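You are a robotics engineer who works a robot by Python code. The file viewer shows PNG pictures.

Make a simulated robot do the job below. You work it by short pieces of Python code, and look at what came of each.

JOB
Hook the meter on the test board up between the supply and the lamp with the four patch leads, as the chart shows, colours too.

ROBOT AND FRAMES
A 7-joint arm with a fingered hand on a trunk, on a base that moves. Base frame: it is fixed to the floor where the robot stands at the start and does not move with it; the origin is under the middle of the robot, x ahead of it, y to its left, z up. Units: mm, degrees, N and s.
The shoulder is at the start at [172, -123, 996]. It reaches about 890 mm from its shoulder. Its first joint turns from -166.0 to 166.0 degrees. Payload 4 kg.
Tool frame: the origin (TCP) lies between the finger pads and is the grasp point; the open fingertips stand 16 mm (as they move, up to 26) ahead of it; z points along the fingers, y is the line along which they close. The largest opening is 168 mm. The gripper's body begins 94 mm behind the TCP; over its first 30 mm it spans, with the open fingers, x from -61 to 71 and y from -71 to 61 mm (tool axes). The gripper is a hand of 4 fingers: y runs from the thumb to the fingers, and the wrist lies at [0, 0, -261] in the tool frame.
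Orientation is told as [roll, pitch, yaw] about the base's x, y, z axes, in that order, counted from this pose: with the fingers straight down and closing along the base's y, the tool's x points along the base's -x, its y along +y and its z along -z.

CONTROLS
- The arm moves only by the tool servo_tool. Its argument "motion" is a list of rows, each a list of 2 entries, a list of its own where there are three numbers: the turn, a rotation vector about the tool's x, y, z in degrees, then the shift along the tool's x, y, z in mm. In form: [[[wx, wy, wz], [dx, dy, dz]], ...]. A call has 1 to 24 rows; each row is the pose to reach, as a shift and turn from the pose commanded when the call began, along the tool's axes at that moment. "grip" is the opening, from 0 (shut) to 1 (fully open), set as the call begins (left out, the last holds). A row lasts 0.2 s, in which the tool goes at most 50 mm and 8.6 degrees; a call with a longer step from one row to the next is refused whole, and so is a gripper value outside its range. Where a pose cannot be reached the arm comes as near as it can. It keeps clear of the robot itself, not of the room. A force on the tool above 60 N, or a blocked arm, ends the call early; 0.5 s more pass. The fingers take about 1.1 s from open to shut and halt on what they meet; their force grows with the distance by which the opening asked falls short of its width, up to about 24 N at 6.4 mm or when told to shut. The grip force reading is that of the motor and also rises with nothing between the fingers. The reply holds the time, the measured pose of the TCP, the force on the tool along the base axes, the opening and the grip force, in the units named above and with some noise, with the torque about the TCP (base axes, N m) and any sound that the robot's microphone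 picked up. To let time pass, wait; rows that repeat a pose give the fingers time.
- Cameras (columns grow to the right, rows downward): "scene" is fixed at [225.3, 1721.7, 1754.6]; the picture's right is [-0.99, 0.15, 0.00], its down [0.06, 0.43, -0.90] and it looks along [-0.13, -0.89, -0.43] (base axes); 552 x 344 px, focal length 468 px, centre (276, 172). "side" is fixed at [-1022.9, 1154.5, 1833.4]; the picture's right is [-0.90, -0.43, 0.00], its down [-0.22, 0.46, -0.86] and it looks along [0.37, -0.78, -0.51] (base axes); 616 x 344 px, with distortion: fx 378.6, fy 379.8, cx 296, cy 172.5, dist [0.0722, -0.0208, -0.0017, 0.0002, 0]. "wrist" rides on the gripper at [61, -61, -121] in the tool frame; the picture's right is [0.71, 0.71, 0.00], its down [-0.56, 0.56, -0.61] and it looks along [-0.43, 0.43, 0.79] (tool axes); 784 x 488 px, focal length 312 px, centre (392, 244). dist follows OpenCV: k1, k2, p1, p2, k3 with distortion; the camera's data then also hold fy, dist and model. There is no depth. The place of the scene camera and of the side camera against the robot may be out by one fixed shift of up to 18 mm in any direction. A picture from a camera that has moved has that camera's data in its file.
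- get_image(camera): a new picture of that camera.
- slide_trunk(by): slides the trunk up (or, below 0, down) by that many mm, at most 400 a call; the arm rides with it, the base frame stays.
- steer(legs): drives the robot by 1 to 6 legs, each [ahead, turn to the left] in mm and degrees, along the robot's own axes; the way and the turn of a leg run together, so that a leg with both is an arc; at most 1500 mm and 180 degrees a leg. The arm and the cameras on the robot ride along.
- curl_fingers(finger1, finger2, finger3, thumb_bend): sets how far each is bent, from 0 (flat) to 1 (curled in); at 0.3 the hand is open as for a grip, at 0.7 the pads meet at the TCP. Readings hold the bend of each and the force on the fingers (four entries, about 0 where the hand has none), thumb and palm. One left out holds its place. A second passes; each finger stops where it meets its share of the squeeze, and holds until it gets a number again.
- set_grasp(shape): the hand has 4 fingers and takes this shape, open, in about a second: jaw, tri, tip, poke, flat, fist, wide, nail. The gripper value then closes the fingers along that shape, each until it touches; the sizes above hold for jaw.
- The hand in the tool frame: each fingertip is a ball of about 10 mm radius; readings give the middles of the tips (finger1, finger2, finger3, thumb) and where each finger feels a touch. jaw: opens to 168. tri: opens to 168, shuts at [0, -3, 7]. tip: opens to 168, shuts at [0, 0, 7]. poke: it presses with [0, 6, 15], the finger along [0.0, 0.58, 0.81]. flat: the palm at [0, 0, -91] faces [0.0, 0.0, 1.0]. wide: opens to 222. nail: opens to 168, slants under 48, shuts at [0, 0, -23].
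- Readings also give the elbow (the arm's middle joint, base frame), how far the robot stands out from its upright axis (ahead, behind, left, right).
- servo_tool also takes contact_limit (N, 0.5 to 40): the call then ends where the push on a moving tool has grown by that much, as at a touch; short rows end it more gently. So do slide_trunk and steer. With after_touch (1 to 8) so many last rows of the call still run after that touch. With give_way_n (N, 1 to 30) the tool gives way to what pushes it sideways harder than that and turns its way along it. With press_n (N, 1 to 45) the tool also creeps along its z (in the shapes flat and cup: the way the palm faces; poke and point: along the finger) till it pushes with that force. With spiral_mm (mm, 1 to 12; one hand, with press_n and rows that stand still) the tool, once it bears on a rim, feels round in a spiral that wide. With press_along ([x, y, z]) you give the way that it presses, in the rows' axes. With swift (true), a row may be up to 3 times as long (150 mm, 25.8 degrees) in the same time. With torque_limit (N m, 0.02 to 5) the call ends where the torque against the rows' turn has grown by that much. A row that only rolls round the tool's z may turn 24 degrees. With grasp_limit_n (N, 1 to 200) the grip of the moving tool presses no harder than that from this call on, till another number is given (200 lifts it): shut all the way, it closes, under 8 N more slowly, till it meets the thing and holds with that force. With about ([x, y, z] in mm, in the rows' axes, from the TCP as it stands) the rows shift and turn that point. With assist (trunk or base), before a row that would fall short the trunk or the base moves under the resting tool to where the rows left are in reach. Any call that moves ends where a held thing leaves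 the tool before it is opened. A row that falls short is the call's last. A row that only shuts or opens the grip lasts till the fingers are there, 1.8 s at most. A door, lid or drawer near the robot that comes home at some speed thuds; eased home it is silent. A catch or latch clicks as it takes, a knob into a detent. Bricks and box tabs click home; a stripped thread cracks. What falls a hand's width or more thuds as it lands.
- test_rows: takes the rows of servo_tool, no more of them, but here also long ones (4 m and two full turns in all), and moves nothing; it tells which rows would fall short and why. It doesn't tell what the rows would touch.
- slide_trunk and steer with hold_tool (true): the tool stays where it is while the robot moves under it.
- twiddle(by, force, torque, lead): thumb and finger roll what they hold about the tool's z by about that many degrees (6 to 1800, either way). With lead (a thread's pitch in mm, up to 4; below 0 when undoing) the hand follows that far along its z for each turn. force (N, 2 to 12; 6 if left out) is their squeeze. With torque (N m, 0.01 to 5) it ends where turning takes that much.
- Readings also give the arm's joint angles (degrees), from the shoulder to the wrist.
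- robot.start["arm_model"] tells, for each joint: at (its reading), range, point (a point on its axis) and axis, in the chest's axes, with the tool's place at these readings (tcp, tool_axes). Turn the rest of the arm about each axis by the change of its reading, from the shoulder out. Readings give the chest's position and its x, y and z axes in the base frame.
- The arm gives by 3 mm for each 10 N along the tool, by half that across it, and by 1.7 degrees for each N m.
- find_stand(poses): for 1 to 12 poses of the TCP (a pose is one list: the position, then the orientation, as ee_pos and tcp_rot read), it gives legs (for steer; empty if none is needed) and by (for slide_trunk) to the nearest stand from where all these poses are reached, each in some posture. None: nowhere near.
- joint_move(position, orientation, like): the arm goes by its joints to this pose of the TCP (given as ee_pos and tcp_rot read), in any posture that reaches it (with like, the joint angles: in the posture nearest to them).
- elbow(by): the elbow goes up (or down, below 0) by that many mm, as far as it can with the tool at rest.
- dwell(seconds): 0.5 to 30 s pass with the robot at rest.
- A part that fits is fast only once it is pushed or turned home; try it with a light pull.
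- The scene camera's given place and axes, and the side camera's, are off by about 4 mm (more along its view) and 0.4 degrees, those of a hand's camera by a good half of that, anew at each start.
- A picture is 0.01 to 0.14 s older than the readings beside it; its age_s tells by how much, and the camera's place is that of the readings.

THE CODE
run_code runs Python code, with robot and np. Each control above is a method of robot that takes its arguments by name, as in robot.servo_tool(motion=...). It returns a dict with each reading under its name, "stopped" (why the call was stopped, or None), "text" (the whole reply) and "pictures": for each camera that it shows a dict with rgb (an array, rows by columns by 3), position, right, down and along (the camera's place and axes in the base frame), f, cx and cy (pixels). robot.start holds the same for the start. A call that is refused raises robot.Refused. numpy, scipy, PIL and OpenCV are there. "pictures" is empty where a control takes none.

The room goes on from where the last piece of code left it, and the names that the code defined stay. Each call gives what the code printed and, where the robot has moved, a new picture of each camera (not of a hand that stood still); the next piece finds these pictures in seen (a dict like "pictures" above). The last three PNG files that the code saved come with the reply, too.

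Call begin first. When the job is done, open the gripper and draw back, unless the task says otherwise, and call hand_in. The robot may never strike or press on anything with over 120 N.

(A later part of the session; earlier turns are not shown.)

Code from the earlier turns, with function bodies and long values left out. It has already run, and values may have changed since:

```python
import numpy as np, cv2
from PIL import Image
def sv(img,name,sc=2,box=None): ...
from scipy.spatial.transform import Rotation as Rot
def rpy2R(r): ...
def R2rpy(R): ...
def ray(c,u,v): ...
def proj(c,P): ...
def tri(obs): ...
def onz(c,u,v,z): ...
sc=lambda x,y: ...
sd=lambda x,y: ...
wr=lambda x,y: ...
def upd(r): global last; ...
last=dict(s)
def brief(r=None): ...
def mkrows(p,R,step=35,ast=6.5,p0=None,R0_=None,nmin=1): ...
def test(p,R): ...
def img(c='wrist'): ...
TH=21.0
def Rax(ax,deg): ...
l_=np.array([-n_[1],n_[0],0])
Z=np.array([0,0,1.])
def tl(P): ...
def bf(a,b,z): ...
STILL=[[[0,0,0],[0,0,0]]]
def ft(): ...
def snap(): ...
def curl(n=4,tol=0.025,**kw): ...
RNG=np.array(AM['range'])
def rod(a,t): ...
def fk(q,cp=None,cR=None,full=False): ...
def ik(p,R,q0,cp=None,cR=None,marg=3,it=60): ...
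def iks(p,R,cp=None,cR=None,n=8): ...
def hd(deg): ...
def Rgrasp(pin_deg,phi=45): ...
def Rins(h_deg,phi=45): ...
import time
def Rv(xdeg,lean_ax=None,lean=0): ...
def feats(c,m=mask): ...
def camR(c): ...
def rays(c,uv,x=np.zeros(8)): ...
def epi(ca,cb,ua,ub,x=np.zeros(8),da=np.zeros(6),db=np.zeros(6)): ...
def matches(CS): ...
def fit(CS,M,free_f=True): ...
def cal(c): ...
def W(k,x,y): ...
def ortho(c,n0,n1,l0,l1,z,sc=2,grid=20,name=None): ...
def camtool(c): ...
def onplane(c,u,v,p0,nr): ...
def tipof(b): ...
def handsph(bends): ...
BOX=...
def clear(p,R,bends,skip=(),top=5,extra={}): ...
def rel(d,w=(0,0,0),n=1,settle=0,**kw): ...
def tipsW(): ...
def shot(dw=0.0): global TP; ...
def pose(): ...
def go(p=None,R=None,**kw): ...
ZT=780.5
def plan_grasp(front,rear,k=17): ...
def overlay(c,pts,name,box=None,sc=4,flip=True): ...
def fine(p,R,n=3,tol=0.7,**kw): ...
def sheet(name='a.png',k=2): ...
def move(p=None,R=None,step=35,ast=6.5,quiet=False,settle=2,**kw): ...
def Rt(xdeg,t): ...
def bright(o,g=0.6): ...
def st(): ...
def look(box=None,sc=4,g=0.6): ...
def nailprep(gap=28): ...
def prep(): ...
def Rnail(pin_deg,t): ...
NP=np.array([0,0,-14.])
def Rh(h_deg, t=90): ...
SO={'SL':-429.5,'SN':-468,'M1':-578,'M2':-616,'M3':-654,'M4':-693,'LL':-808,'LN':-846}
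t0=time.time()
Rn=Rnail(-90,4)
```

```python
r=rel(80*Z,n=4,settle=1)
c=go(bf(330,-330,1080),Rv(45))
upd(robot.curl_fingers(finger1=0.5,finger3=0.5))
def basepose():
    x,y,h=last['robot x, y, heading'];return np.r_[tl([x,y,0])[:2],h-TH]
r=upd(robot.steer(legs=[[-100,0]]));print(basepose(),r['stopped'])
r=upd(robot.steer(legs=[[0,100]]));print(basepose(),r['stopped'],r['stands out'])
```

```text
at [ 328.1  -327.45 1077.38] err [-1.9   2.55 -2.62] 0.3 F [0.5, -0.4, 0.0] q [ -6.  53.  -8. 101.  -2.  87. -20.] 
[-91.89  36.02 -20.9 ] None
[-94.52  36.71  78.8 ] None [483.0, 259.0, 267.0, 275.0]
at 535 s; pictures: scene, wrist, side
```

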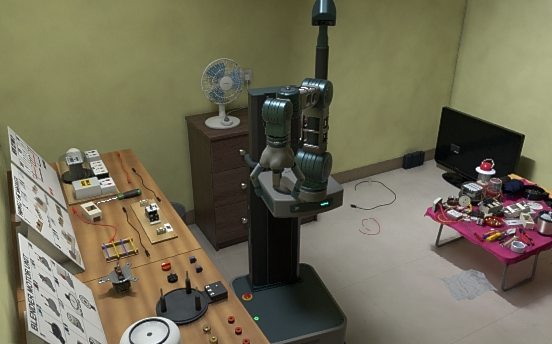

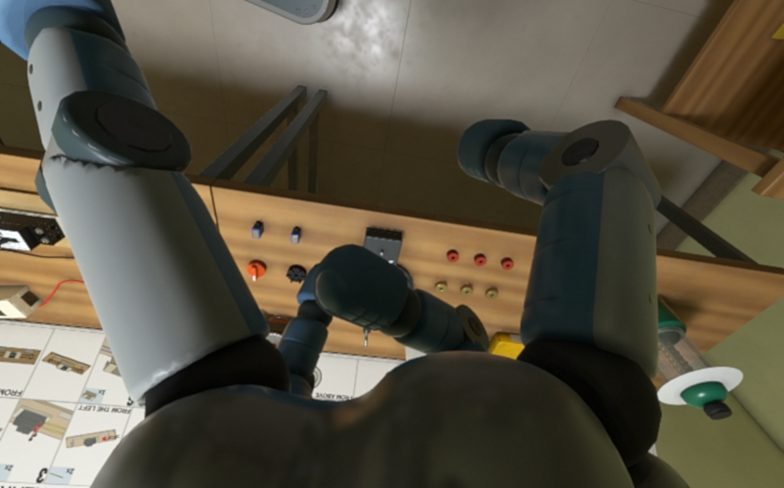

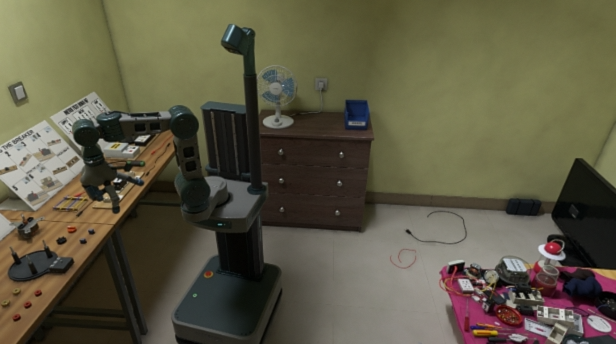

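```python
r=upd(robot.steer(legs=[[-450,0]]));print(basepose(),r['stopped'])
r=upd(robot.steer(legs=[[0,-79]]));print(basepose(),r['stopped'],r['stands out'])
upd(robot.dwell(seconds=0.5));c=shot();print(tl(c['tp']),last['joint angles'])
curl(finger2=0.3);upd(robot.set_grasp(shape='wide'));upd(robot.dwell(seconds=1.5));ft()
```

```text
[-182.42 -399.89   78.6 ] None
[-183.74 -401.63    2.1 ] None [482.0, 255.0, 267.0, 275.0]
[ 251.24 -575.01 1076.6 ] [-6.2, 53.1, -8.1, 101.4, -2.7, 86.6, -20.0]
fingers gap 123.7 bend [0.5, 0.37, 0.5, 0.0] tips [[50.8, 0.0, 5.9], [-0.1, 78.1, 8.9], [-51.0, 0.4, 7.3], [-0.2, -126.8, -15.6]] gf 0.3 [0.1, 0.1, 0.0, 0.1, 0.0, 0.0]
wide gap 219.6 bend [0.08, 0.08, 0.07, 0.04] tips [[121.2, 0.1, -11.4], [0.2, 120.1, -11.0], [-122.2, -0.1, -11.7], [0.2, -119.2, -10.1]] gf 0.0 [0.0, 0.0, 0.1, 0.0, 0.0, 0.0]
at 549 s; pictures: scene, wrist, side
```

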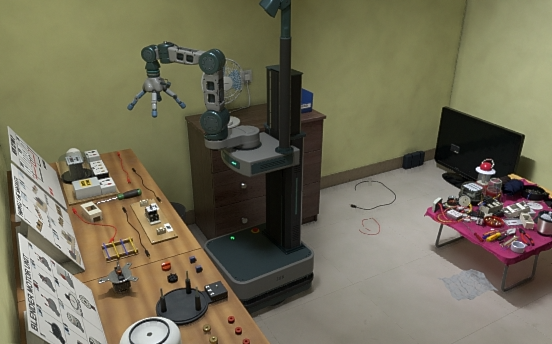

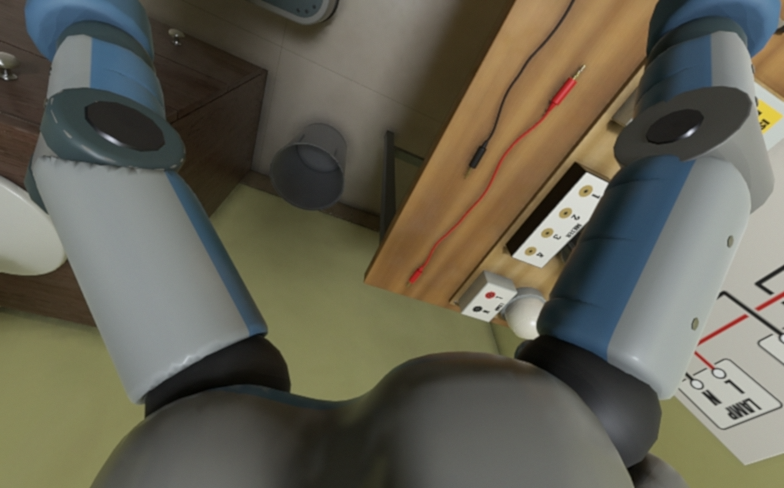

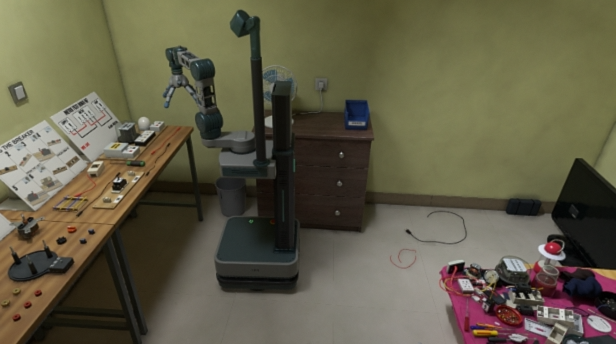

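```python
SV=[]
for (a,b,z,xd,ln) in [(400,-480,900,135,-5),(420,-580,890,135,-15),(420,-700,890,125,-20),(400,-760,890,115,-15),(440,-620,1000,135,0),(470,-470,1000,135,8)]:
    p=bf(a,b,z);R=Rv(xd,l_,ln);t=test(p,R)
    if not t.startswith('every'): print('skip',t[:150]);continue
    SV.append(go(p,R))
ims=[cv2.resize(c['rgb'][::-1,::-1],(640,398)) for c in SV];sheet(k=3)
```

```text
at [ 401.86 -479.18  899.31] err [ 1.86  0.82 -0.69] 0.2 F [-0.5, 0.4, -0.3] q [-12.  34.  16. 110.  -3.  50. -63.] 
at [ 418.64 -582.56  889.09] err [-1.36 -2.56 -0.91] 0.3 F [0.3, 0.1, -0.7] q [ -1.  38.  18. 110. -11.  38. -72.] 
at [ 416.61 -698.96  893.55] err [-3.39  1.04  3.55] 0.2 F [1.1, -0.8, 0.2] q [ 10.  40.  25. 101. -19.  38. -69.] 
at [ 398.84 -758.76  890.47] err [-1.16  1.24  0.47] 0.3 F [-0.5, 0.2, -0.8] q [ 16.  36.  32.  89. -17.  48. -61.] 
at [ 443.33 -619.48  999.05] err [ 3.33  0.52 -0.95] 0.2 F [0.4, 0.4, 0.6] q [  8.  22.  29.  69.  -2.  82. -71.] 
at [ 468.5  -468.77  998.48] err [-1.5   1.23 -1.52] 0.3 F [-0.2, -0.4, 0.0] q [ 31. -30.  38.  55.   1.  94. -45.]
at 559 s; pictures: scene, wrist, side, a.png
```

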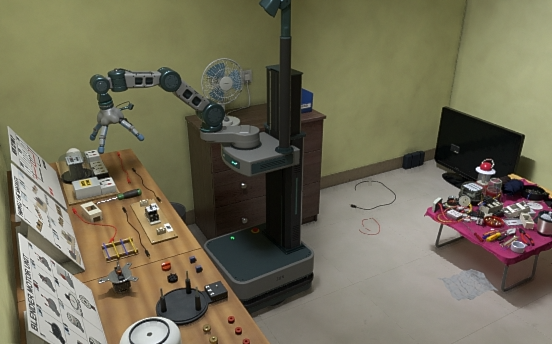

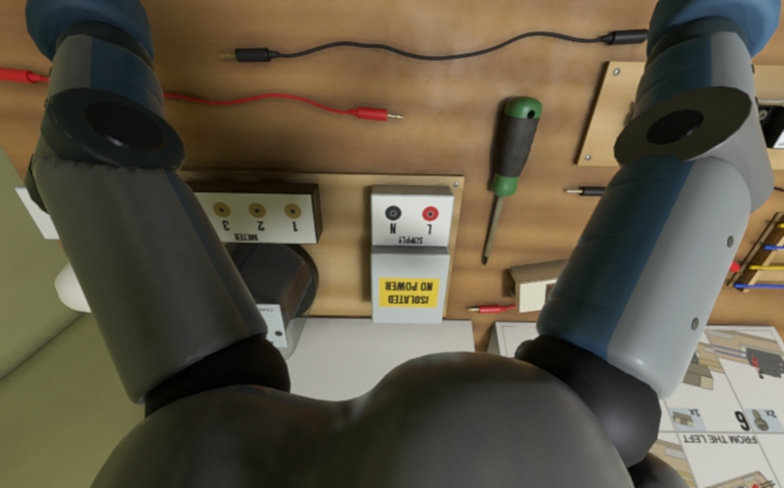

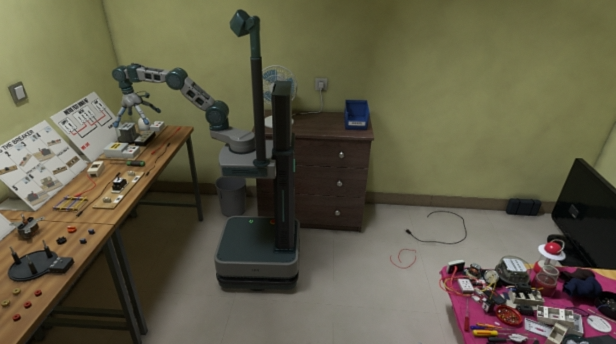

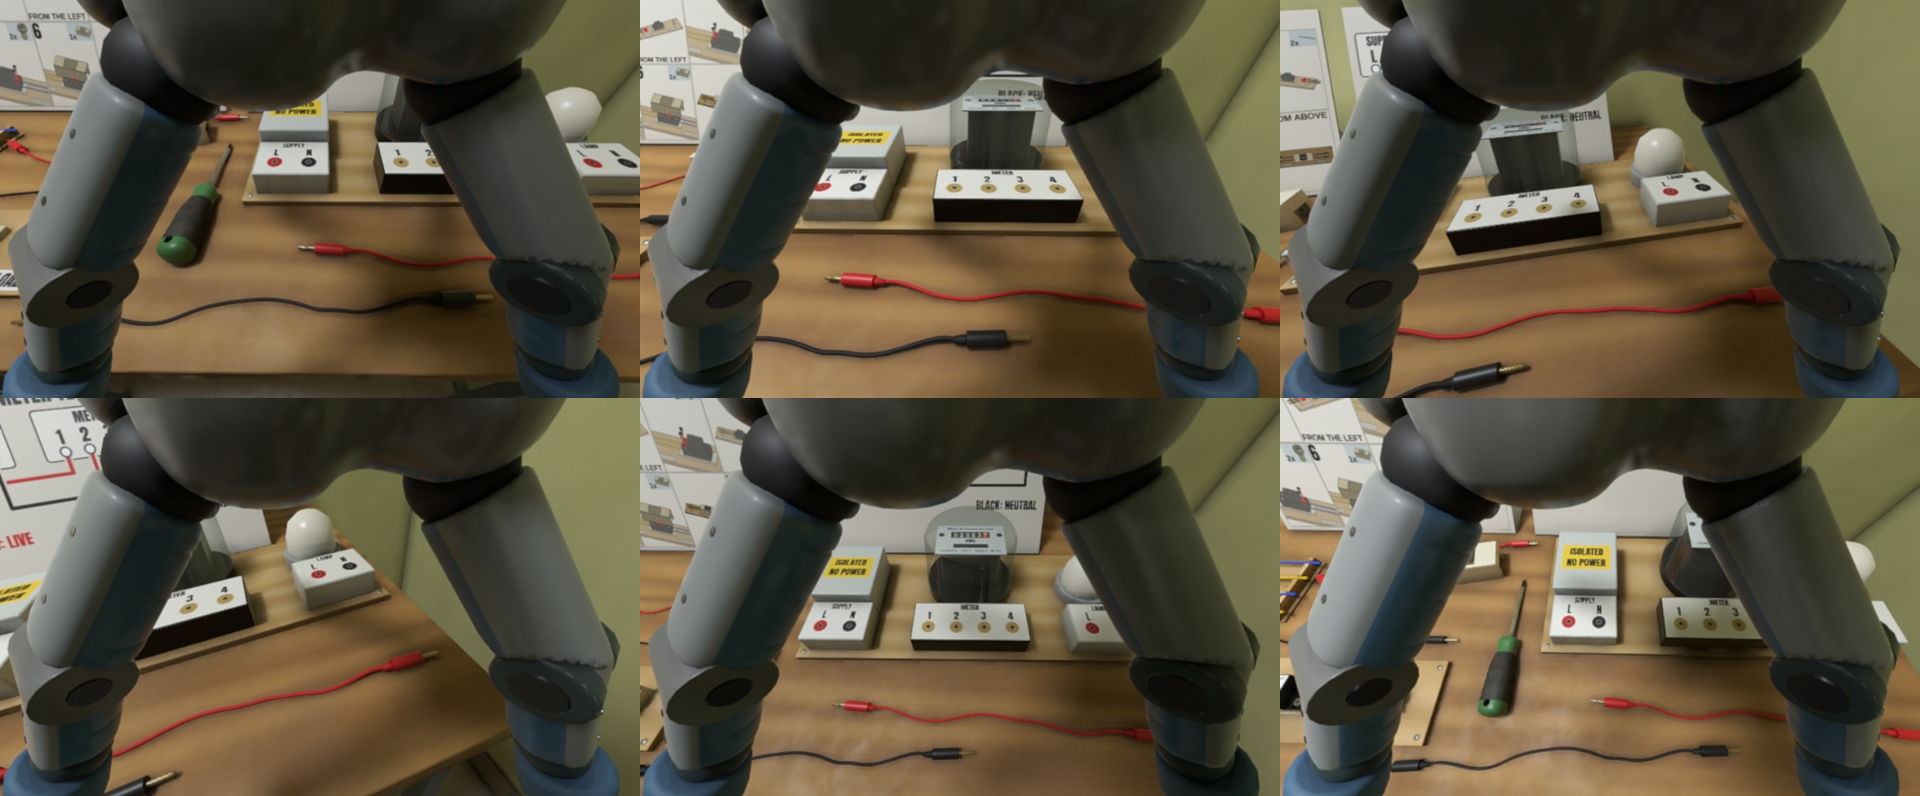

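```python
def ring(c,a,b,z,rad=15,sc=4):
    o=ortho(c,a-rad,a+rad,b-rad,b+rad,z,sc,0).astype(float)
    m=o.min(2);w=np.percentile(m,85)
    if w<110:return None
    k=(m<0.72*w).astype(np.uint8)
    nn,lab,stt,cen=cv2.connectedComponentsWithStats(k)
    best=None
    for i in range(1,nn):
        cs,_=cv2.findContours((lab==i).astype(np.uint8),cv2.RETR_EXTERNAL,cv2.CHAIN_APPROX_NONE)
        A=cv2.contourArea(cs[0])/sc**2
        if 170<A<400 and len(cs[0])>10:
            (x,y),(d1,d2),_=cv2.fitEllipse(cs[0])
            if d1/d2>0.8 and abs(A/(np.pi*d1*d2/4/sc**2)-1)<0.04: best=(a+rad-y/sc,b+rad-x/sc,(d1+d2)/2/sc)
    return best
SK={k:np.array([537,SO[k],824.]) for k in SO}
for it in range(3):
  for k in SK:
    ob=[];ds=[]
    for c in SV:
        r_=ring(c,*SK[k],rad=17)
        if r_: ob.append((cal(c),*proj(cal(c),bf(r_[0],r_[1],SK[k][2]))));ds.append(r_[2])
    if len(ob)>1:
        P,e=tri(ob);SK[k]=tl(P)
        if it==2:print(k,SK[k],e,np.round(ds,1))
    elif it==2: print(k,'few',len(ob))
ims=[ortho(SV[i],495,595,-890,-390,SK['M2'][2],3.5,10) for i in (1,2,4)];sheet(k=1)
```

```text
SL [ 538.27 -429.44  824.33] [1.03 0.87 0.62] [17.6 17.5 17.6]
SN [ 537.95 -469.47  823.68] [1.24 0.44 0.54 0.6 ] [17.5 17.3 17.5 17.8]
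M1 [ 536.96 -577.58  822.96] [1.26 0.58 0.8  0.56] [17.6 17.4 17.3 17.4]
M2 [ 535.55 -616.19  823.16] [0.21 0.64 0.5 ] [17.5 17.4 18.2]
M3 [ 534.43 -653.96  823.39] [0.43 0.28 0.54 0.61] [17.4 17.4 17.6 17.6]
M4 [ 533.96 -692.32  823.37] [0.31 0.48 0.4 ] [17.4 17.5 17.6]
LL [ 533.86 -801.3   822.46] [1.39 0.53 0.46 0.83] [17.9 17.5 17.7 18.5]
LN [ 534.96 -842.73  821.51] [1.01 0.68 0.52] [17.9 17.7 17.7]
at 559 s; pictures: a.png
```

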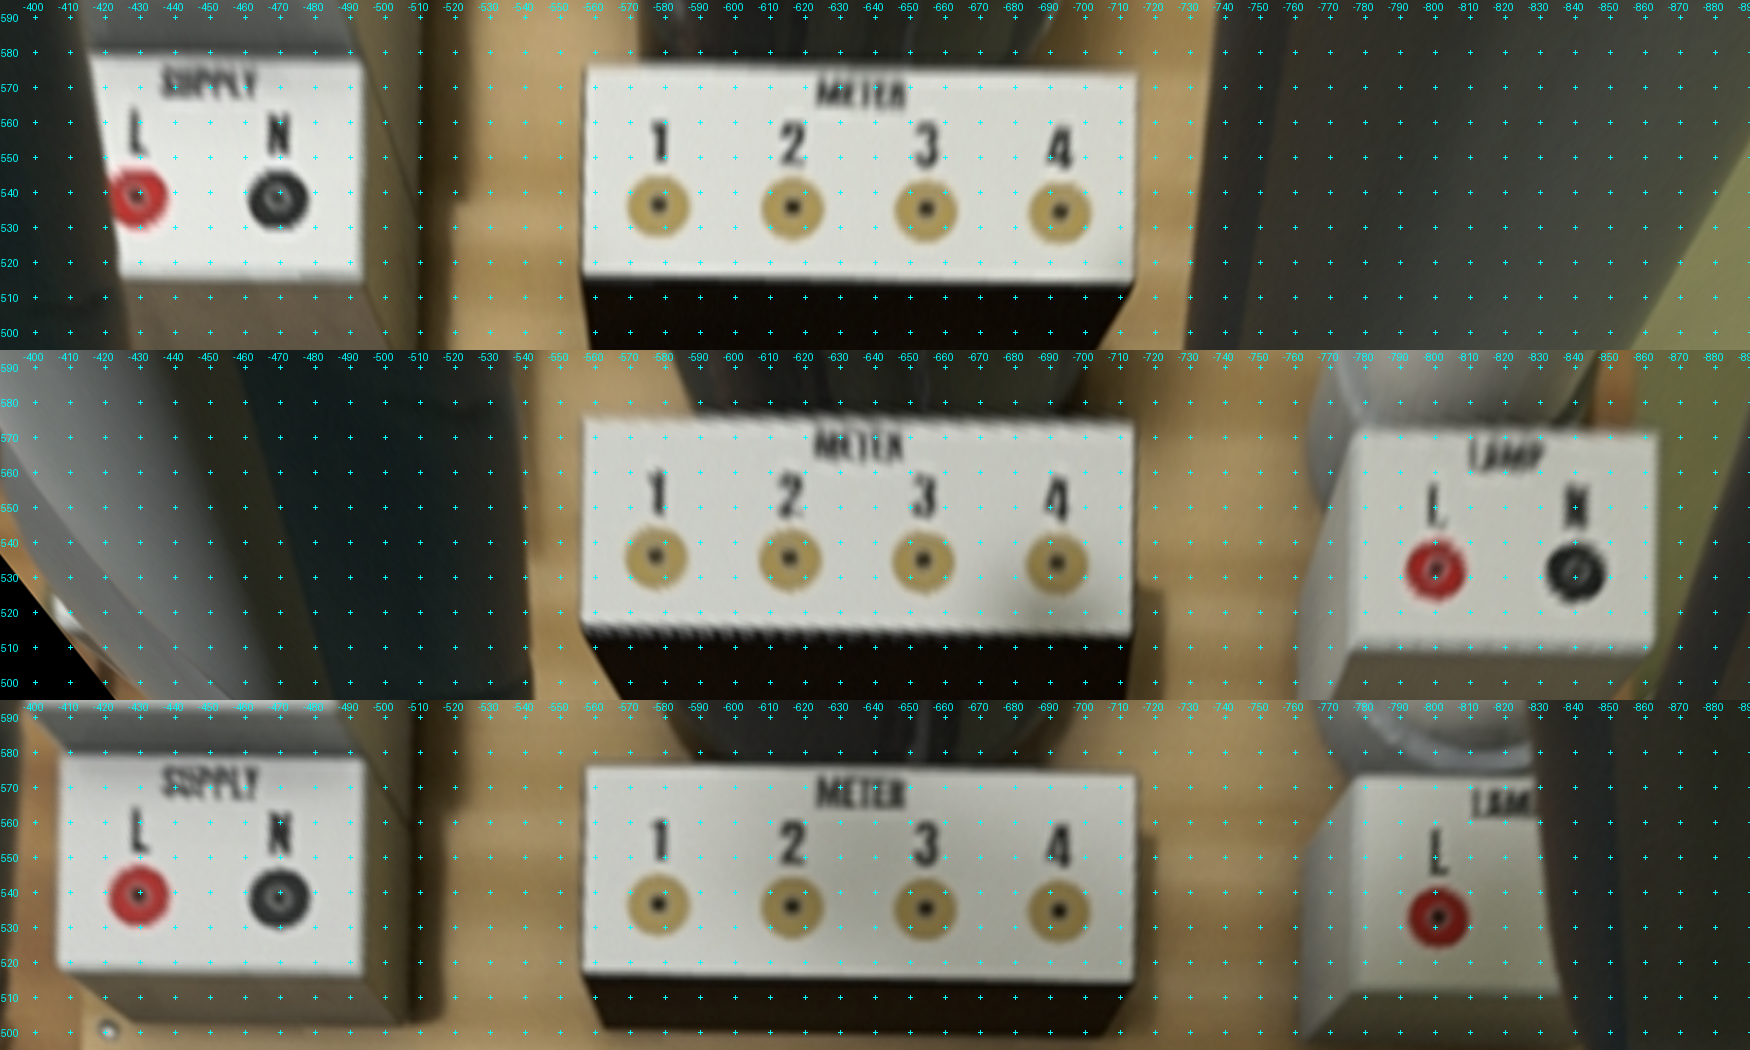

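```python
for k,l0 in dict(SL=-429.4,SN=-469.4,M1=-577.9,M2=-616.1,M3=-654.2,M4=-692.4,LL=-800.8,LN=-840.9).items(): SK[k]=np.array([538.4+0.015*(l0+429.4),l0,823.4])
for k in('supT','metT','lampT'): b=list(BOX[k]);b[5]=823.5;BOX[k]=tuple(b)
BOX['lampT']=(510,573,-864,-778,ZT,823.5);BOX['board']=(503,725,-875,-389,ZT,ZT+8)
def testpath(W_):
    p0,Rc=pose();rows=[]
    for p,R in W_:
        rows.append([list(map(float,Rot.from_matrix(Rc.T@R).as_rotvec(degrees=True))),list(map(float,Rc.T@(p-p0)))])
    return robot.test_rows(motion=rows)['text'].split('\nfingertips')[0]
def interp(p0,R0_,p1,R1,n):
    w=Rot.from_matrix(R1@R0_.T).as_rotvec()
    return [(p0+(p1-p0)*(i+1)/n,Rot.from_rotvec(w*(i+1)/n).as_matrix()@R0_) for i in range(n)]
def prep():
    if last['bend'][1]>0.85:
        upd(robot.servo_tool(motion=STILL,grasp_limit_n=200))
        upd(robot.curl_fingers(finger1=0.55,finger3=0.55))
        upd(robot.curl_fingers(finger2=0.6));upd(robot.dwell(seconds=0.7))
    upd(robot.set_grasp(shape='poke'))
    for i in range(5):
        upd(robot.dwell(seconds=1.0))
        t=np.array(last['fingertips'])
        if abs(t[0,0]-21)<2 and abs(t[2,0]+21)<2 and t[0,2]<-23.5 and t[2,2]<-23.5:break
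    upd(robot.curl_fingers(thumb_bend=0.0));upd(robot.dwell(seconds=0.6))
    upd(robot.curl_fingers(finger2=1.0));upd(robot.dwell(seconds=2.5));ft()
Rn=Rnail(-90,4)
c=go(bf(397,-600,900),Rn)
prep()
c=go(bf(397-15,-600+5,ZT+60)-Rn@NP,Rn)
Image.fromarray(bright(ortho(c,345,445,-660,-540,ZT+5.5,8,10))).save('a.png')
p1=bf(400,-620,930);W_=[(p1,Rn)]+interp(p1,Rn,bf(440,-654,930),Rh(0,92),8)+[(bf(544,-654,900),Rh(0,92)),(bf(544,-654,843),Rh(0,92))]
print(testpath(W_))
```

```text
at [ 395.61 -599.51  900.29] err [-1.39  0.49  0.29] 0.3 F [-0.4, -0.1, 0.4] q [ 78. -77.  67.  23.  85.  94.   7.] 
fingers gap 113.3 bend [0.73, 1.0, 0.73, 0.01] tips [[20.8, -0.3, -26.2], [0.0, -22.2, -51.3], [-19.7, -0.3, -27.1], [0.1, -125.8, -14.9]] gf 0.1 [0.1, 0.0, 0.0, 0.0, 0.0, 0.1]
at [ 383.17 -595.04  826.53] err [ 1.17 -1.02 -0.  ] 0.2 F [0.9, -0.3, -0.1] q [ 86. -87.  83.   6.  85.  94.   9.] 
would fall short: row 3, 4, 5, 6, 7, 8, 9, 10, 11 (row 3: joint 4, 5 at its end (1 is at the shoulder); short by 4.0 mm and 9.0 degrees; another posture of the arm reaches the last pose; with assist the robot looks for a place from which the rows are in reach)
at 574 s; pictures: scene, wrist, side, a.png
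```

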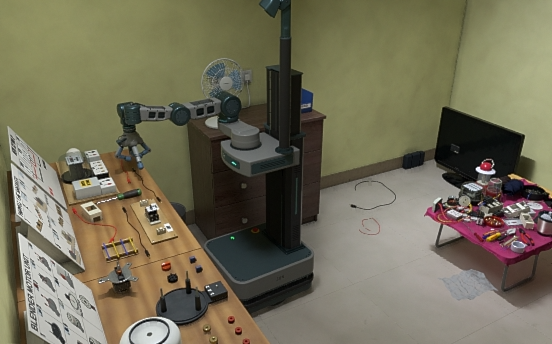

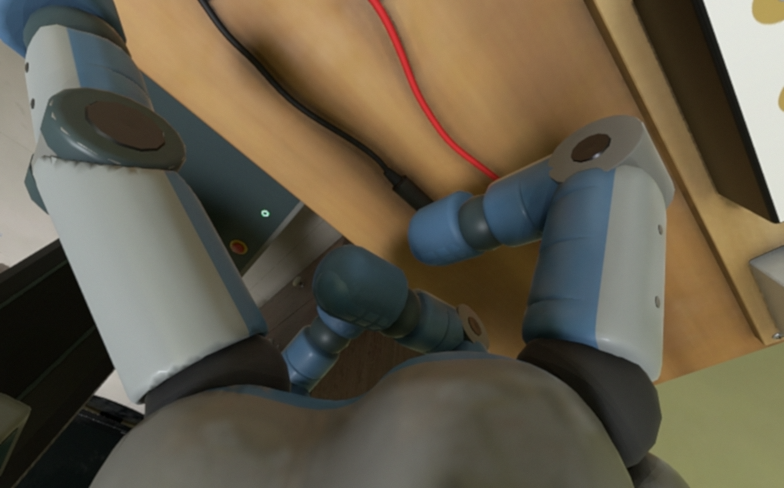

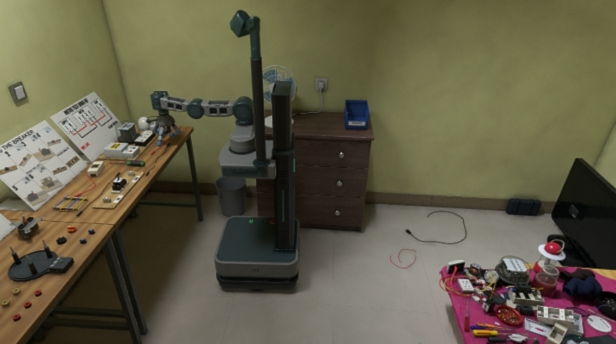

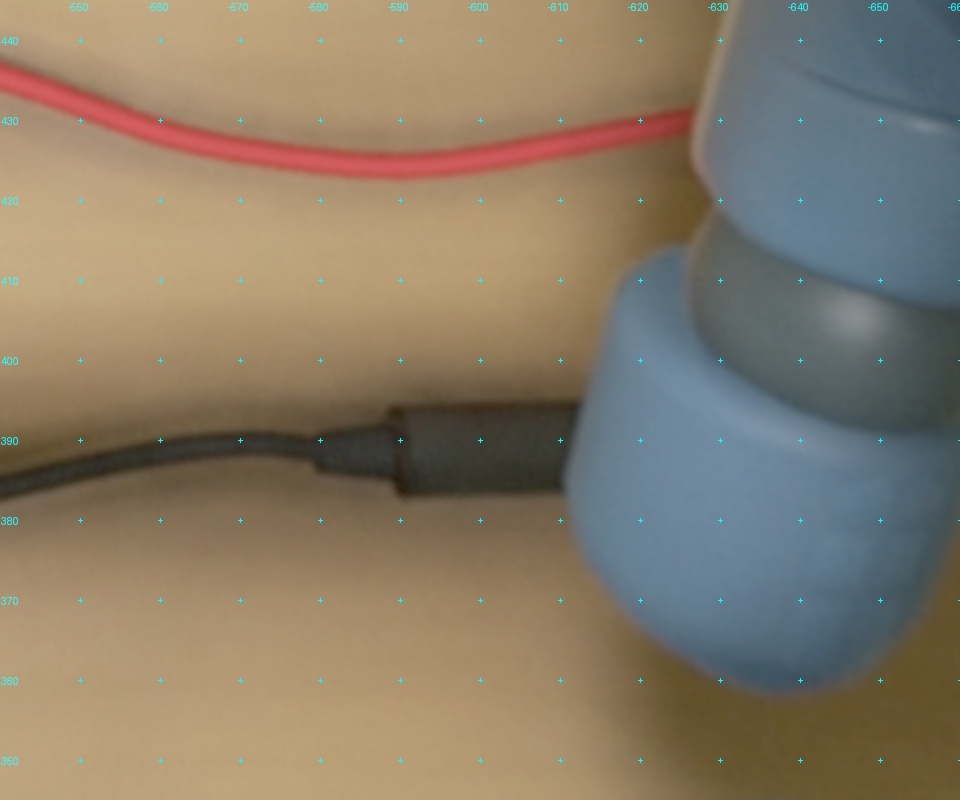

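```python
c=go(bf(390,-600,930),Rn)
for nm,p,R in [('g',bf(390,-600,930),Rn),('g',bf(390,-600,770),Rn),('pre',bf(440,-654,930),Rh(0,92)),('M3',bf(544,-654,845),Rh(0,92)),('SN',bf(547,-469,845),Rh(0,92))]:
    o=iks(p,R,n=10);print(nm)
    seen_=[]
    for m,q in o:
        if all(abs(q-x).max()>15 for x in seen_):seen_.append(q);print('   ',round(m),q.round())
```

```text
at [ 389.78 -600.54  932.31] err [-0.22 -0.54  2.31] 0.4 F [0.1, -0.2, 0.2] q [ 88. -88.  68.  20.  67.  94.  25.] 
g
    50 [ 68. -55.  33.  83.  -9.  65.  88.]
    50 [-13.  53.  31.  86.  -8.  65.  59.]
    44 [-27.  70.  40.  72.  -9.  71.  58.]
g
    64 [ 73. -62.  54.  81.  -6.  45.  85.]
    61 [-17.  58.  51.  86.  -4.  45.  55.]
    52 [ 56. -42.  47.  95.  -5.  39.  81.]
    51 [ 93. -84.  66.  56.  -7.  57.  89.]
    50 [-2. 39. 46. 97. -4. 39. 58.]
    45 [ 43. -23.  44. 102.  -5.  35.  76.]
pre
    20 [  85.  -78.   63.  117.   62.  -95. -118.]
    17 [109. -80.  68.  97. -67. -61. 117.]
M3
    22 [ 78. -51.  87.  77. -62. -62. 122.]
    3 [-13.  77.  94.  64. -81. -27. 114.]
SN
    25 [ 56. -54.  81.  97. -56. -90. 124.]
    19 [  74.  -97.   87.   79.   65.  -63. -119.]
    9 [-54. 101.  91.  71. -75. -43. 114.]
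    9 [ -15.   30.   80.  107.   55. -106. -126.]
at 575 s; pictures: scene, wrist, side
```

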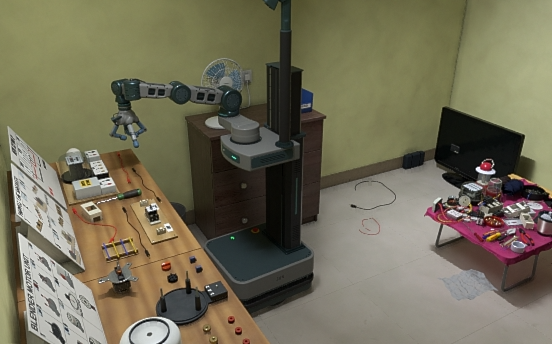

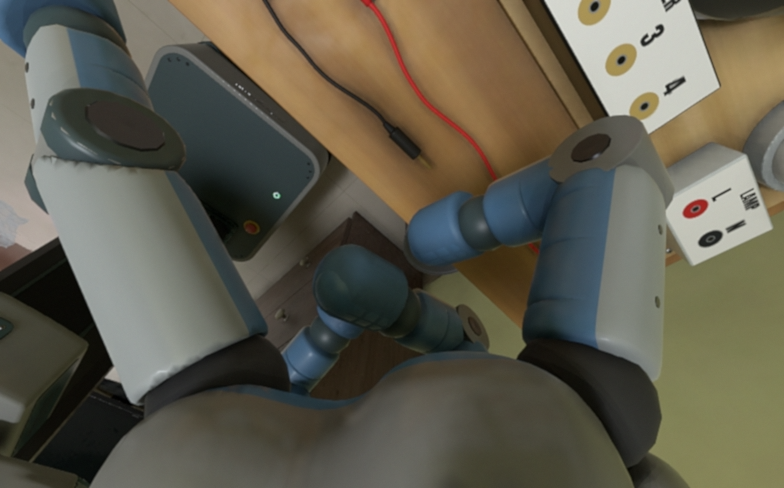

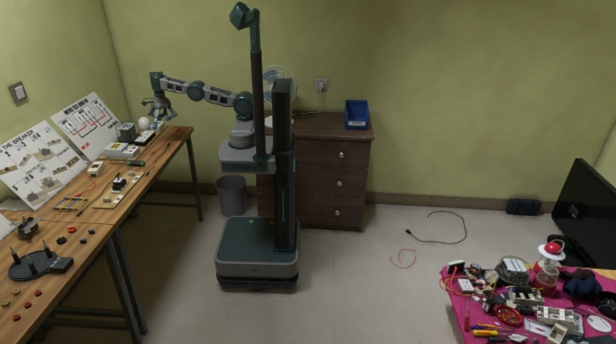

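```python
print(last['chest position'],last['trunk travel left (down, up)'])
cR=np.array(last['chest axes']).T;cp0=np.array(last['chest position'])
def simpath(q,W_,cp):
    out=[];mm=999
    for p,R in W_:
        q2,e=ik(p,R,q,cp,cR,it=18)
        m=min(np.minimum(q2-RNG[:,0],RNG[:,1]-q2));mm=min(mm,m)
        if e>3 or abs(q2-q).max()>45:return None,len(out)
        q=q2;out.append(q)
    return out,mm
for cz in (1080,980,900,820):
    cp=cp0.copy();cp[2]=cz;print(cz)
    for k,g0,pd in [('M3',(390,-600),-90),('SN',(400,-450),90),('SL',(400,-450),90),('LN',(400,-720),-90)]:
        Rg_=Rnail(pd,4);pG=bf(*g0,770);p1=bf(*g0,900);l0=SK[k][1]
        W_=interp(pG,Rg_,p1,Rg_,2)+interp(p1,Rg_,bf(480,l0,920),Rh(0,92),12)+[(bf(544,l0,900),Rh(0,92)),(bf(544,l0,843),Rh(0,92))]
        res=[]
        for j1 in(70,-20):
            for j7 in (-100,80):
                q,e=ik(pG,Rg_,[j1,-60 if j1>0 else 60,40,80,0,50,j7],cp,cR)
                if e>2:continue
                o,mm=simpath(q,W_,cp)
                res.append((j1,round(q[6]),round(mm) if o else 'x%d'%mm,o[-1].round().astype(int).tolist() if o else None))
        print('  ',k,sorted(set(map(str,res))))
```

```text
[-24.3, -440.3, 1082.4] [-537.0, 53.0]
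1080
   M3 ["(-20, 54, 'x12', None)", "(-20, 55, 'x12', None)", '(70, 83, 12, [78, -51, 86, 77, -62, -62, 122])']
   SN ["(-20, -109, 'x9', None)", '(70, -79, 6, [75, -97, 87, 79, 66, -63, -118])']
   SL ["(-20, -109, 'x10', None)", '(70, -79, 3, [72, -101, 88, 77, 69, -57, -116])']
   LN ['(-20, 49, 4, [57, -1, 99, 43, -68, -29, 133])', '(-20, 50, 4, [58, -2, 99, 43, -67, -29, 133])', '(70, 70, 8, [62, -7, 99, 42, -66, -30, 134])']
980
   M3 ["(-20, 56, 'x12', None)", "(-20, 57, 'x12', None)", '(70, 85, 15, [73, -44, 65, 99, -64, -60, 120])']
   SN ["(-20, -111, 'x9', None)", '(70, -81, 13, [71, -93, 65, 101, 66, -62, -117])']
   SL ["(-20, -111, 'x9', None)", '(70, -81, 9, [69, -98, 66, 98, 69, -56, -115])']
   LN ["(-20, 51, 'x3', None)", "(-20, 52, 'x3', None)", "(70, 72, 'x3', None)"]
900
   M3 ["(-20, 59, 'x1', None)", "(-20, 60, 'x1', None)", "(70, 86, 'x1', None)"]
   SN ["(-20, -112, 'x9', None)", '(70, -84, 9, [58, -80, 45, 120, 63, -62, -121])']
   SL ["(-20, -112, 'x9', None)", '(70, -84, 9, [58, -87, 47, 116, 67, -56, -118])']
   LN ["(-20, 57, 'x1', None)", "(-20, 58, 'x1', None)", "(70, 74, 'x1', None)"]
820
   M3 ["(-20, 17, 'x4', None)", "(-20, 72, 'x0', None)", "(70, 92, 'x0', None)"]
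   SN ["(-20, -114, 'x0', None)", "(70, -94, 'x0', None)"]
   SL ["(-20, -114, 'x0', None)", "(70, -94, 'x0', None)"]
   LN ["(-20, 16, 'x1', None)"]
at 575 s; pictures: none, as the robot has not moved
```

```python
def jm(p,R,like):
    r=upd(robot.joint_move(position=list(map(float,p)),orientation=list(map(float,R2rpy(R))),like=list(map(float,like))))
    upd(robot.dwell(seconds=0.5));c=shot();print('jm',tl(c['tp']),np.round(last['joint angles']),r['stopped'],last['chest position']);return c
c=go(bf(380,-600,980),Rn)
c=jm(bf(380,-600,980),Rn,[68,-55,28,83,-9,70,88])
p1=bf(400,-620,900);W_=[(bf(389,-600,770),Rn),(p1,Rn)]+interp(p1,Rn,bf(480,-654,920),Rh(0,92),10)+[(bf(544,-654,900),Rh(0,92)),(bf(544,-654,843),Rh(0,92))]
print(testpath(W_))
```

```text
at [ 380.06 -599.47  978.62] err [ 0.06  0.53 -1.38] 0.3 F [-0.5, 0.6, -0.3] q [ 86. -85.  57.  31.  65.  94.  27.] 
jm [ 380.06 -601.31  980.33] [ 65. -51.  26.  83. -12.  71.  89.] None [-23.8, -439.9, 1082.3]
every row is in reach
at 579 s; pictures: scene, wrist, side
```

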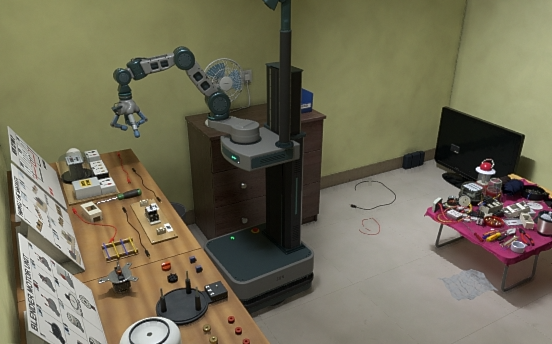

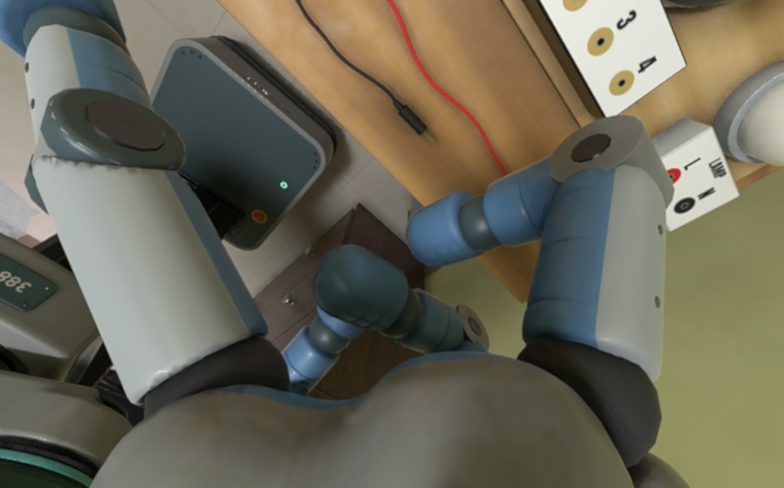

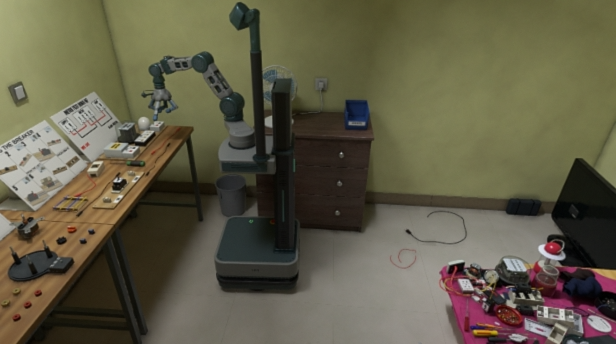

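```python
def hold():
    f=last['finger forces'];return min(f[0],f[2])
def grasp(g,pin,t=3.5,up=1.5):
    global ims,Rn
    Rn=Rnail(pin,t)
    c=go(bf(g[0],g[1],ZT+50)-Rn@NP,Rn,quiet=True)
    c=fine(bf(g[0],g[1],ZT+20)-Rn@NP,Rn,tol=0.9)
    ims=[]
    r=rel(-24*Z,n=24,contact_limit=2);c=look();print(tipsW().round(1).tolist())
    if up: rel(up*Z,n=1,settle=1)
    upd(robot.curl_fingers(finger1=1.0,finger3=1.0));c=look()
    r=rel(8*Z,n=1,settle=2);c=look()
    r=rel(18*Z,n=2,settle=2);c=look();print('hold',hold(),r['stopped'])
    sheet(k=2);return c
c=grasp((388.9,-599.5),-89)
```

```text
at [ 389.13 -597.49  786.54] err [0.24 1.16 0.02] F [-0.2, 0.7, -0.4] q [ 63. -51.  47.  91.  -4.  43.  82.] 
  tips [[20.8, -0.3, -26.2], [0.0, -22.2, -51.3], [-19.7, -0.3, -27.1], [0.1, -125.8, -14.9]] ff [0.0, 0.0, 0.0, 0.0, 0.0] gf 0.0 F [0.5, 0.5, 1.5] None 
  touch 
[[410.4, -600.7, 793.3], [389.4, -581.0, 820.0], [369.9, -601.6, 794.5], [387.2, -475.2, 790.9]]
  tips [[12.6, -0.2, -18.5], [0.0, -22.2, -51.3], [-12.4, 0.0, -19.2], [0.1, -125.8, -14.9]] ff [10.4, 0.0, 11.5, 0.1, 0.1] gf 10.6 F [-0.8, -0.6, 10.2] [-0.18, -0.02, 3.02] 
  touch [[5.3, -0.6, -15.6], -, [-6.0, -0.4, -15.9], -]
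  tips [[10.2, 0.0, -17.0], [0.0, -22.2, -51.3], [-11.5, 0.2, -16.7], [0.1, -125.8, -14.9]] ff [7.0, 0.0, 7.1, 0.0, 0.0] gf 7.0 F [-0.5, -0.6, 5.9] [0.41, -0.48, 3.1] 
  touch [[5.1, 0.0, -7.5], -, [-5.8, -0.1, -8.0], -]
  tips [[10.1, -0.3, -14.8], [0.0, -22.2, -51.3], [-10.2, 0.3, -15.5], [0.1, -125.8, -14.9]] ff [5.2, 0.0, 5.2, 0.0, 0.0] gf 4.4 F [-1.0, 0.2, 0.7] [0.28, -0.1, -0.16] 
  touch [[6.2, -0.1, -7.2], -, [-5.3, -0.2, -7.1], -]
hold 5.2 None
at 592 s; pictures: scene, wrist, side, a.png
```

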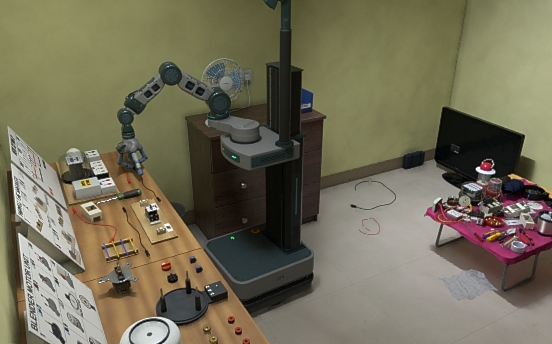

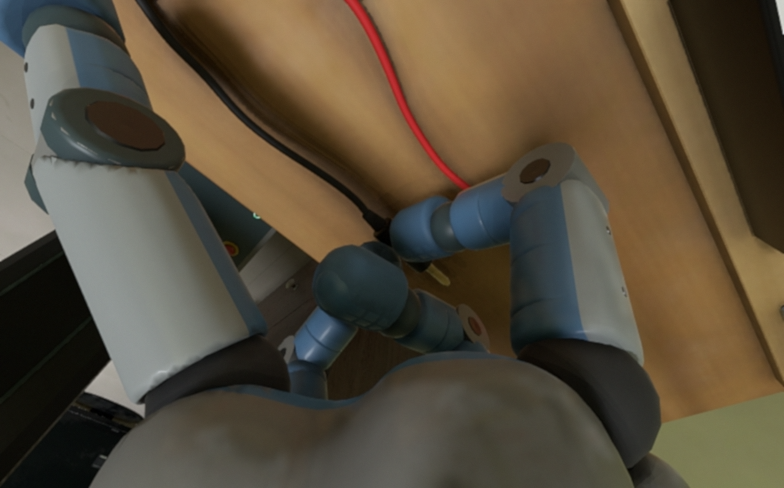

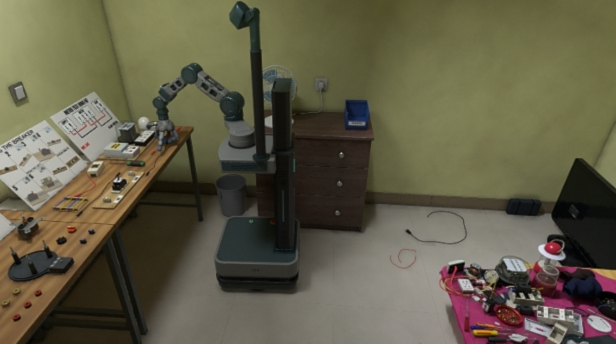

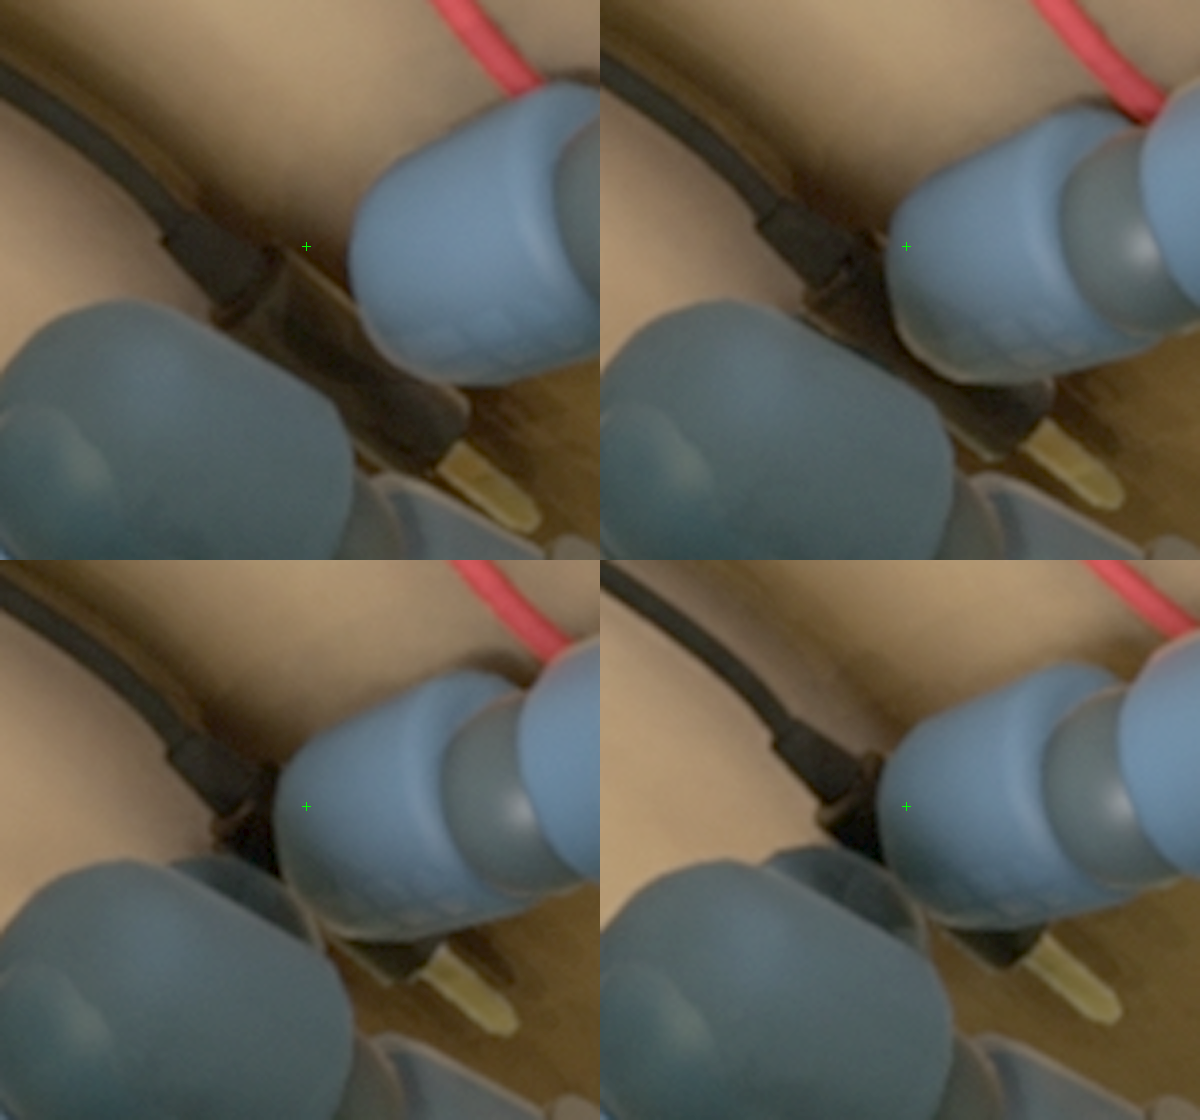

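```python
def path(W_,settle=2,**kw):
    # dense cartesian path through waypoints
    p,R=pose();L=[]
    for p1,R1 in W_:
        n=int(max(1,np.ceil(np.linalg.norm(p1-p)/kw.get('step',20)),np.ceil(np.degrees(Rot.from_matrix(R1@R.T).magnitude())/5)))
        L+=interp(p,R,p1,R1,n);p,R=p1,R1
    kw.pop('step',None)
    pc,Rc=pose()
    while L:
        seg=L[:22];L=L[22:]
        rows=[[list(map(float,Rot.from_matrix(Rc.T@R).as_rotvec(degrees=True))),list(map(float,Rc.T@(p-pc)))] for p,R in seg]
        if not L: rows+=[rows[-1]]*settle
        r=upd(robot.servo_tool(motion=rows,**kw));pc,Rc=seg[-1]
        if r['stopped'] or np.linalg.norm(np.array(r['ee_pos'])-pc)>15: print('STOP',r['stopped'],r['text'][-400:]);break
    c=shot();print('at',tl(c['tp']),'err',tl(c['tp']-W_[-1][0]),'%.1f'%np.degrees(Rot.from_matrix(W_[-1][1]@c['tR'].T).magnitude()),'q',np.round(last['joint angles']),'hold',hold(),'chest',last['chest position'][2]);return c
Rn=Rnail(-90,3.5)
W_=[(bf(390,-765,805),Rn),(bf(410,-740,880),Rn)]
W2=interp(*W_[-1],bf(480,-654,920),Rh(0,92),10)
print(testpath(W_+W2+[(bf(544,-654,900),Rh(0,92)),(bf(544,-654,843),Rh(0,92))]))
c=path(W_);
```

```text
every row is in reach
at [ 409.58 -742.76  881.42] err [-0.42 -2.76  1.42] 0.5 q [ 63. -35.  49.  66.  -6.  66.  70.] hold 4.9 chest 1088.6
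at 595 s; pictures: scene, wrist, side
```

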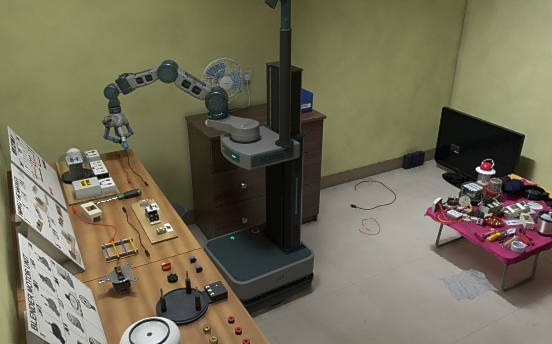

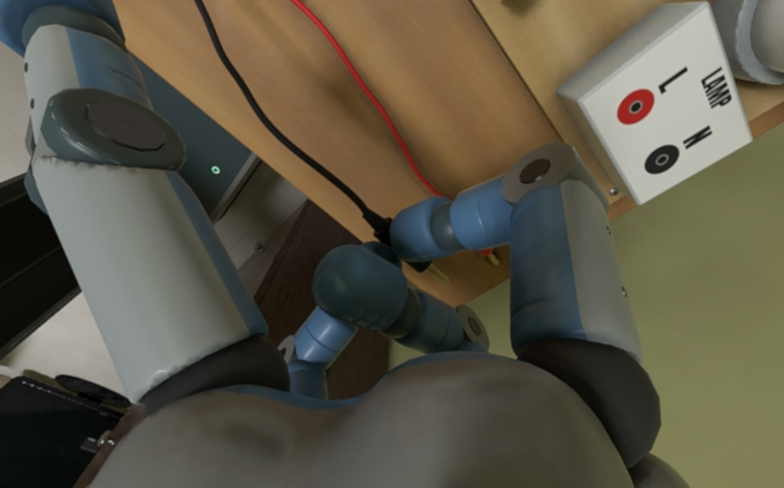

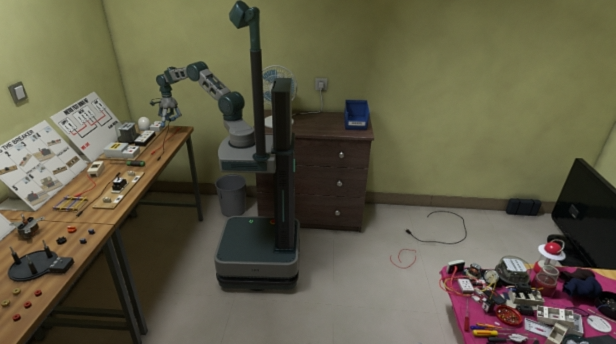

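```python
BN=[.76,1,.76,.05]
print(min(clear(p,R,BN,top=1)[0] for p,R in W2))
c=path(W2)
c=path([(bf(542,-654,885),Rh(0,91))])
st()
BI=(360,190,520,350)
overlay(c,[bf(*SK['M3'])],'a.png',BI,6);
sv(img('side')['rgb'],'b.png',8,(100,90,220,190))
```

```text
(73.1, 'table', 'palm')
at [ 477.5  -650.57  919.49] err [-2.5   3.43 -0.51] 0.2 q [ 85. -54.  72. 102. -83. -62.  99.] hold 4.9 chest 1080.9
at [ 543.47 -652.63  883.66] err [ 1.47  1.37 -1.34] 0.4 q [ 73. -44.  79.  88. -67. -61. 116.] hold 4.8 chest 1090.3
  tips [[11.2, -0.4, -15.1], [0.0, -22.2, -51.3], [-8.7, 0.5, -15.9], [0.1, -125.8, -14.9]] ff [4.8, 0.1, 4.8, 0.0, 0.0] gf 4.9 F [0.3, 0.2, 0.2] [0.43, -0.43, -0.65] 
  touch [[6.1, 3.6, -5.9], -, [-5.1, 2.7, -5.7], -]
at 603 s; pictures: scene, wrist, side, a.png, b.png
```

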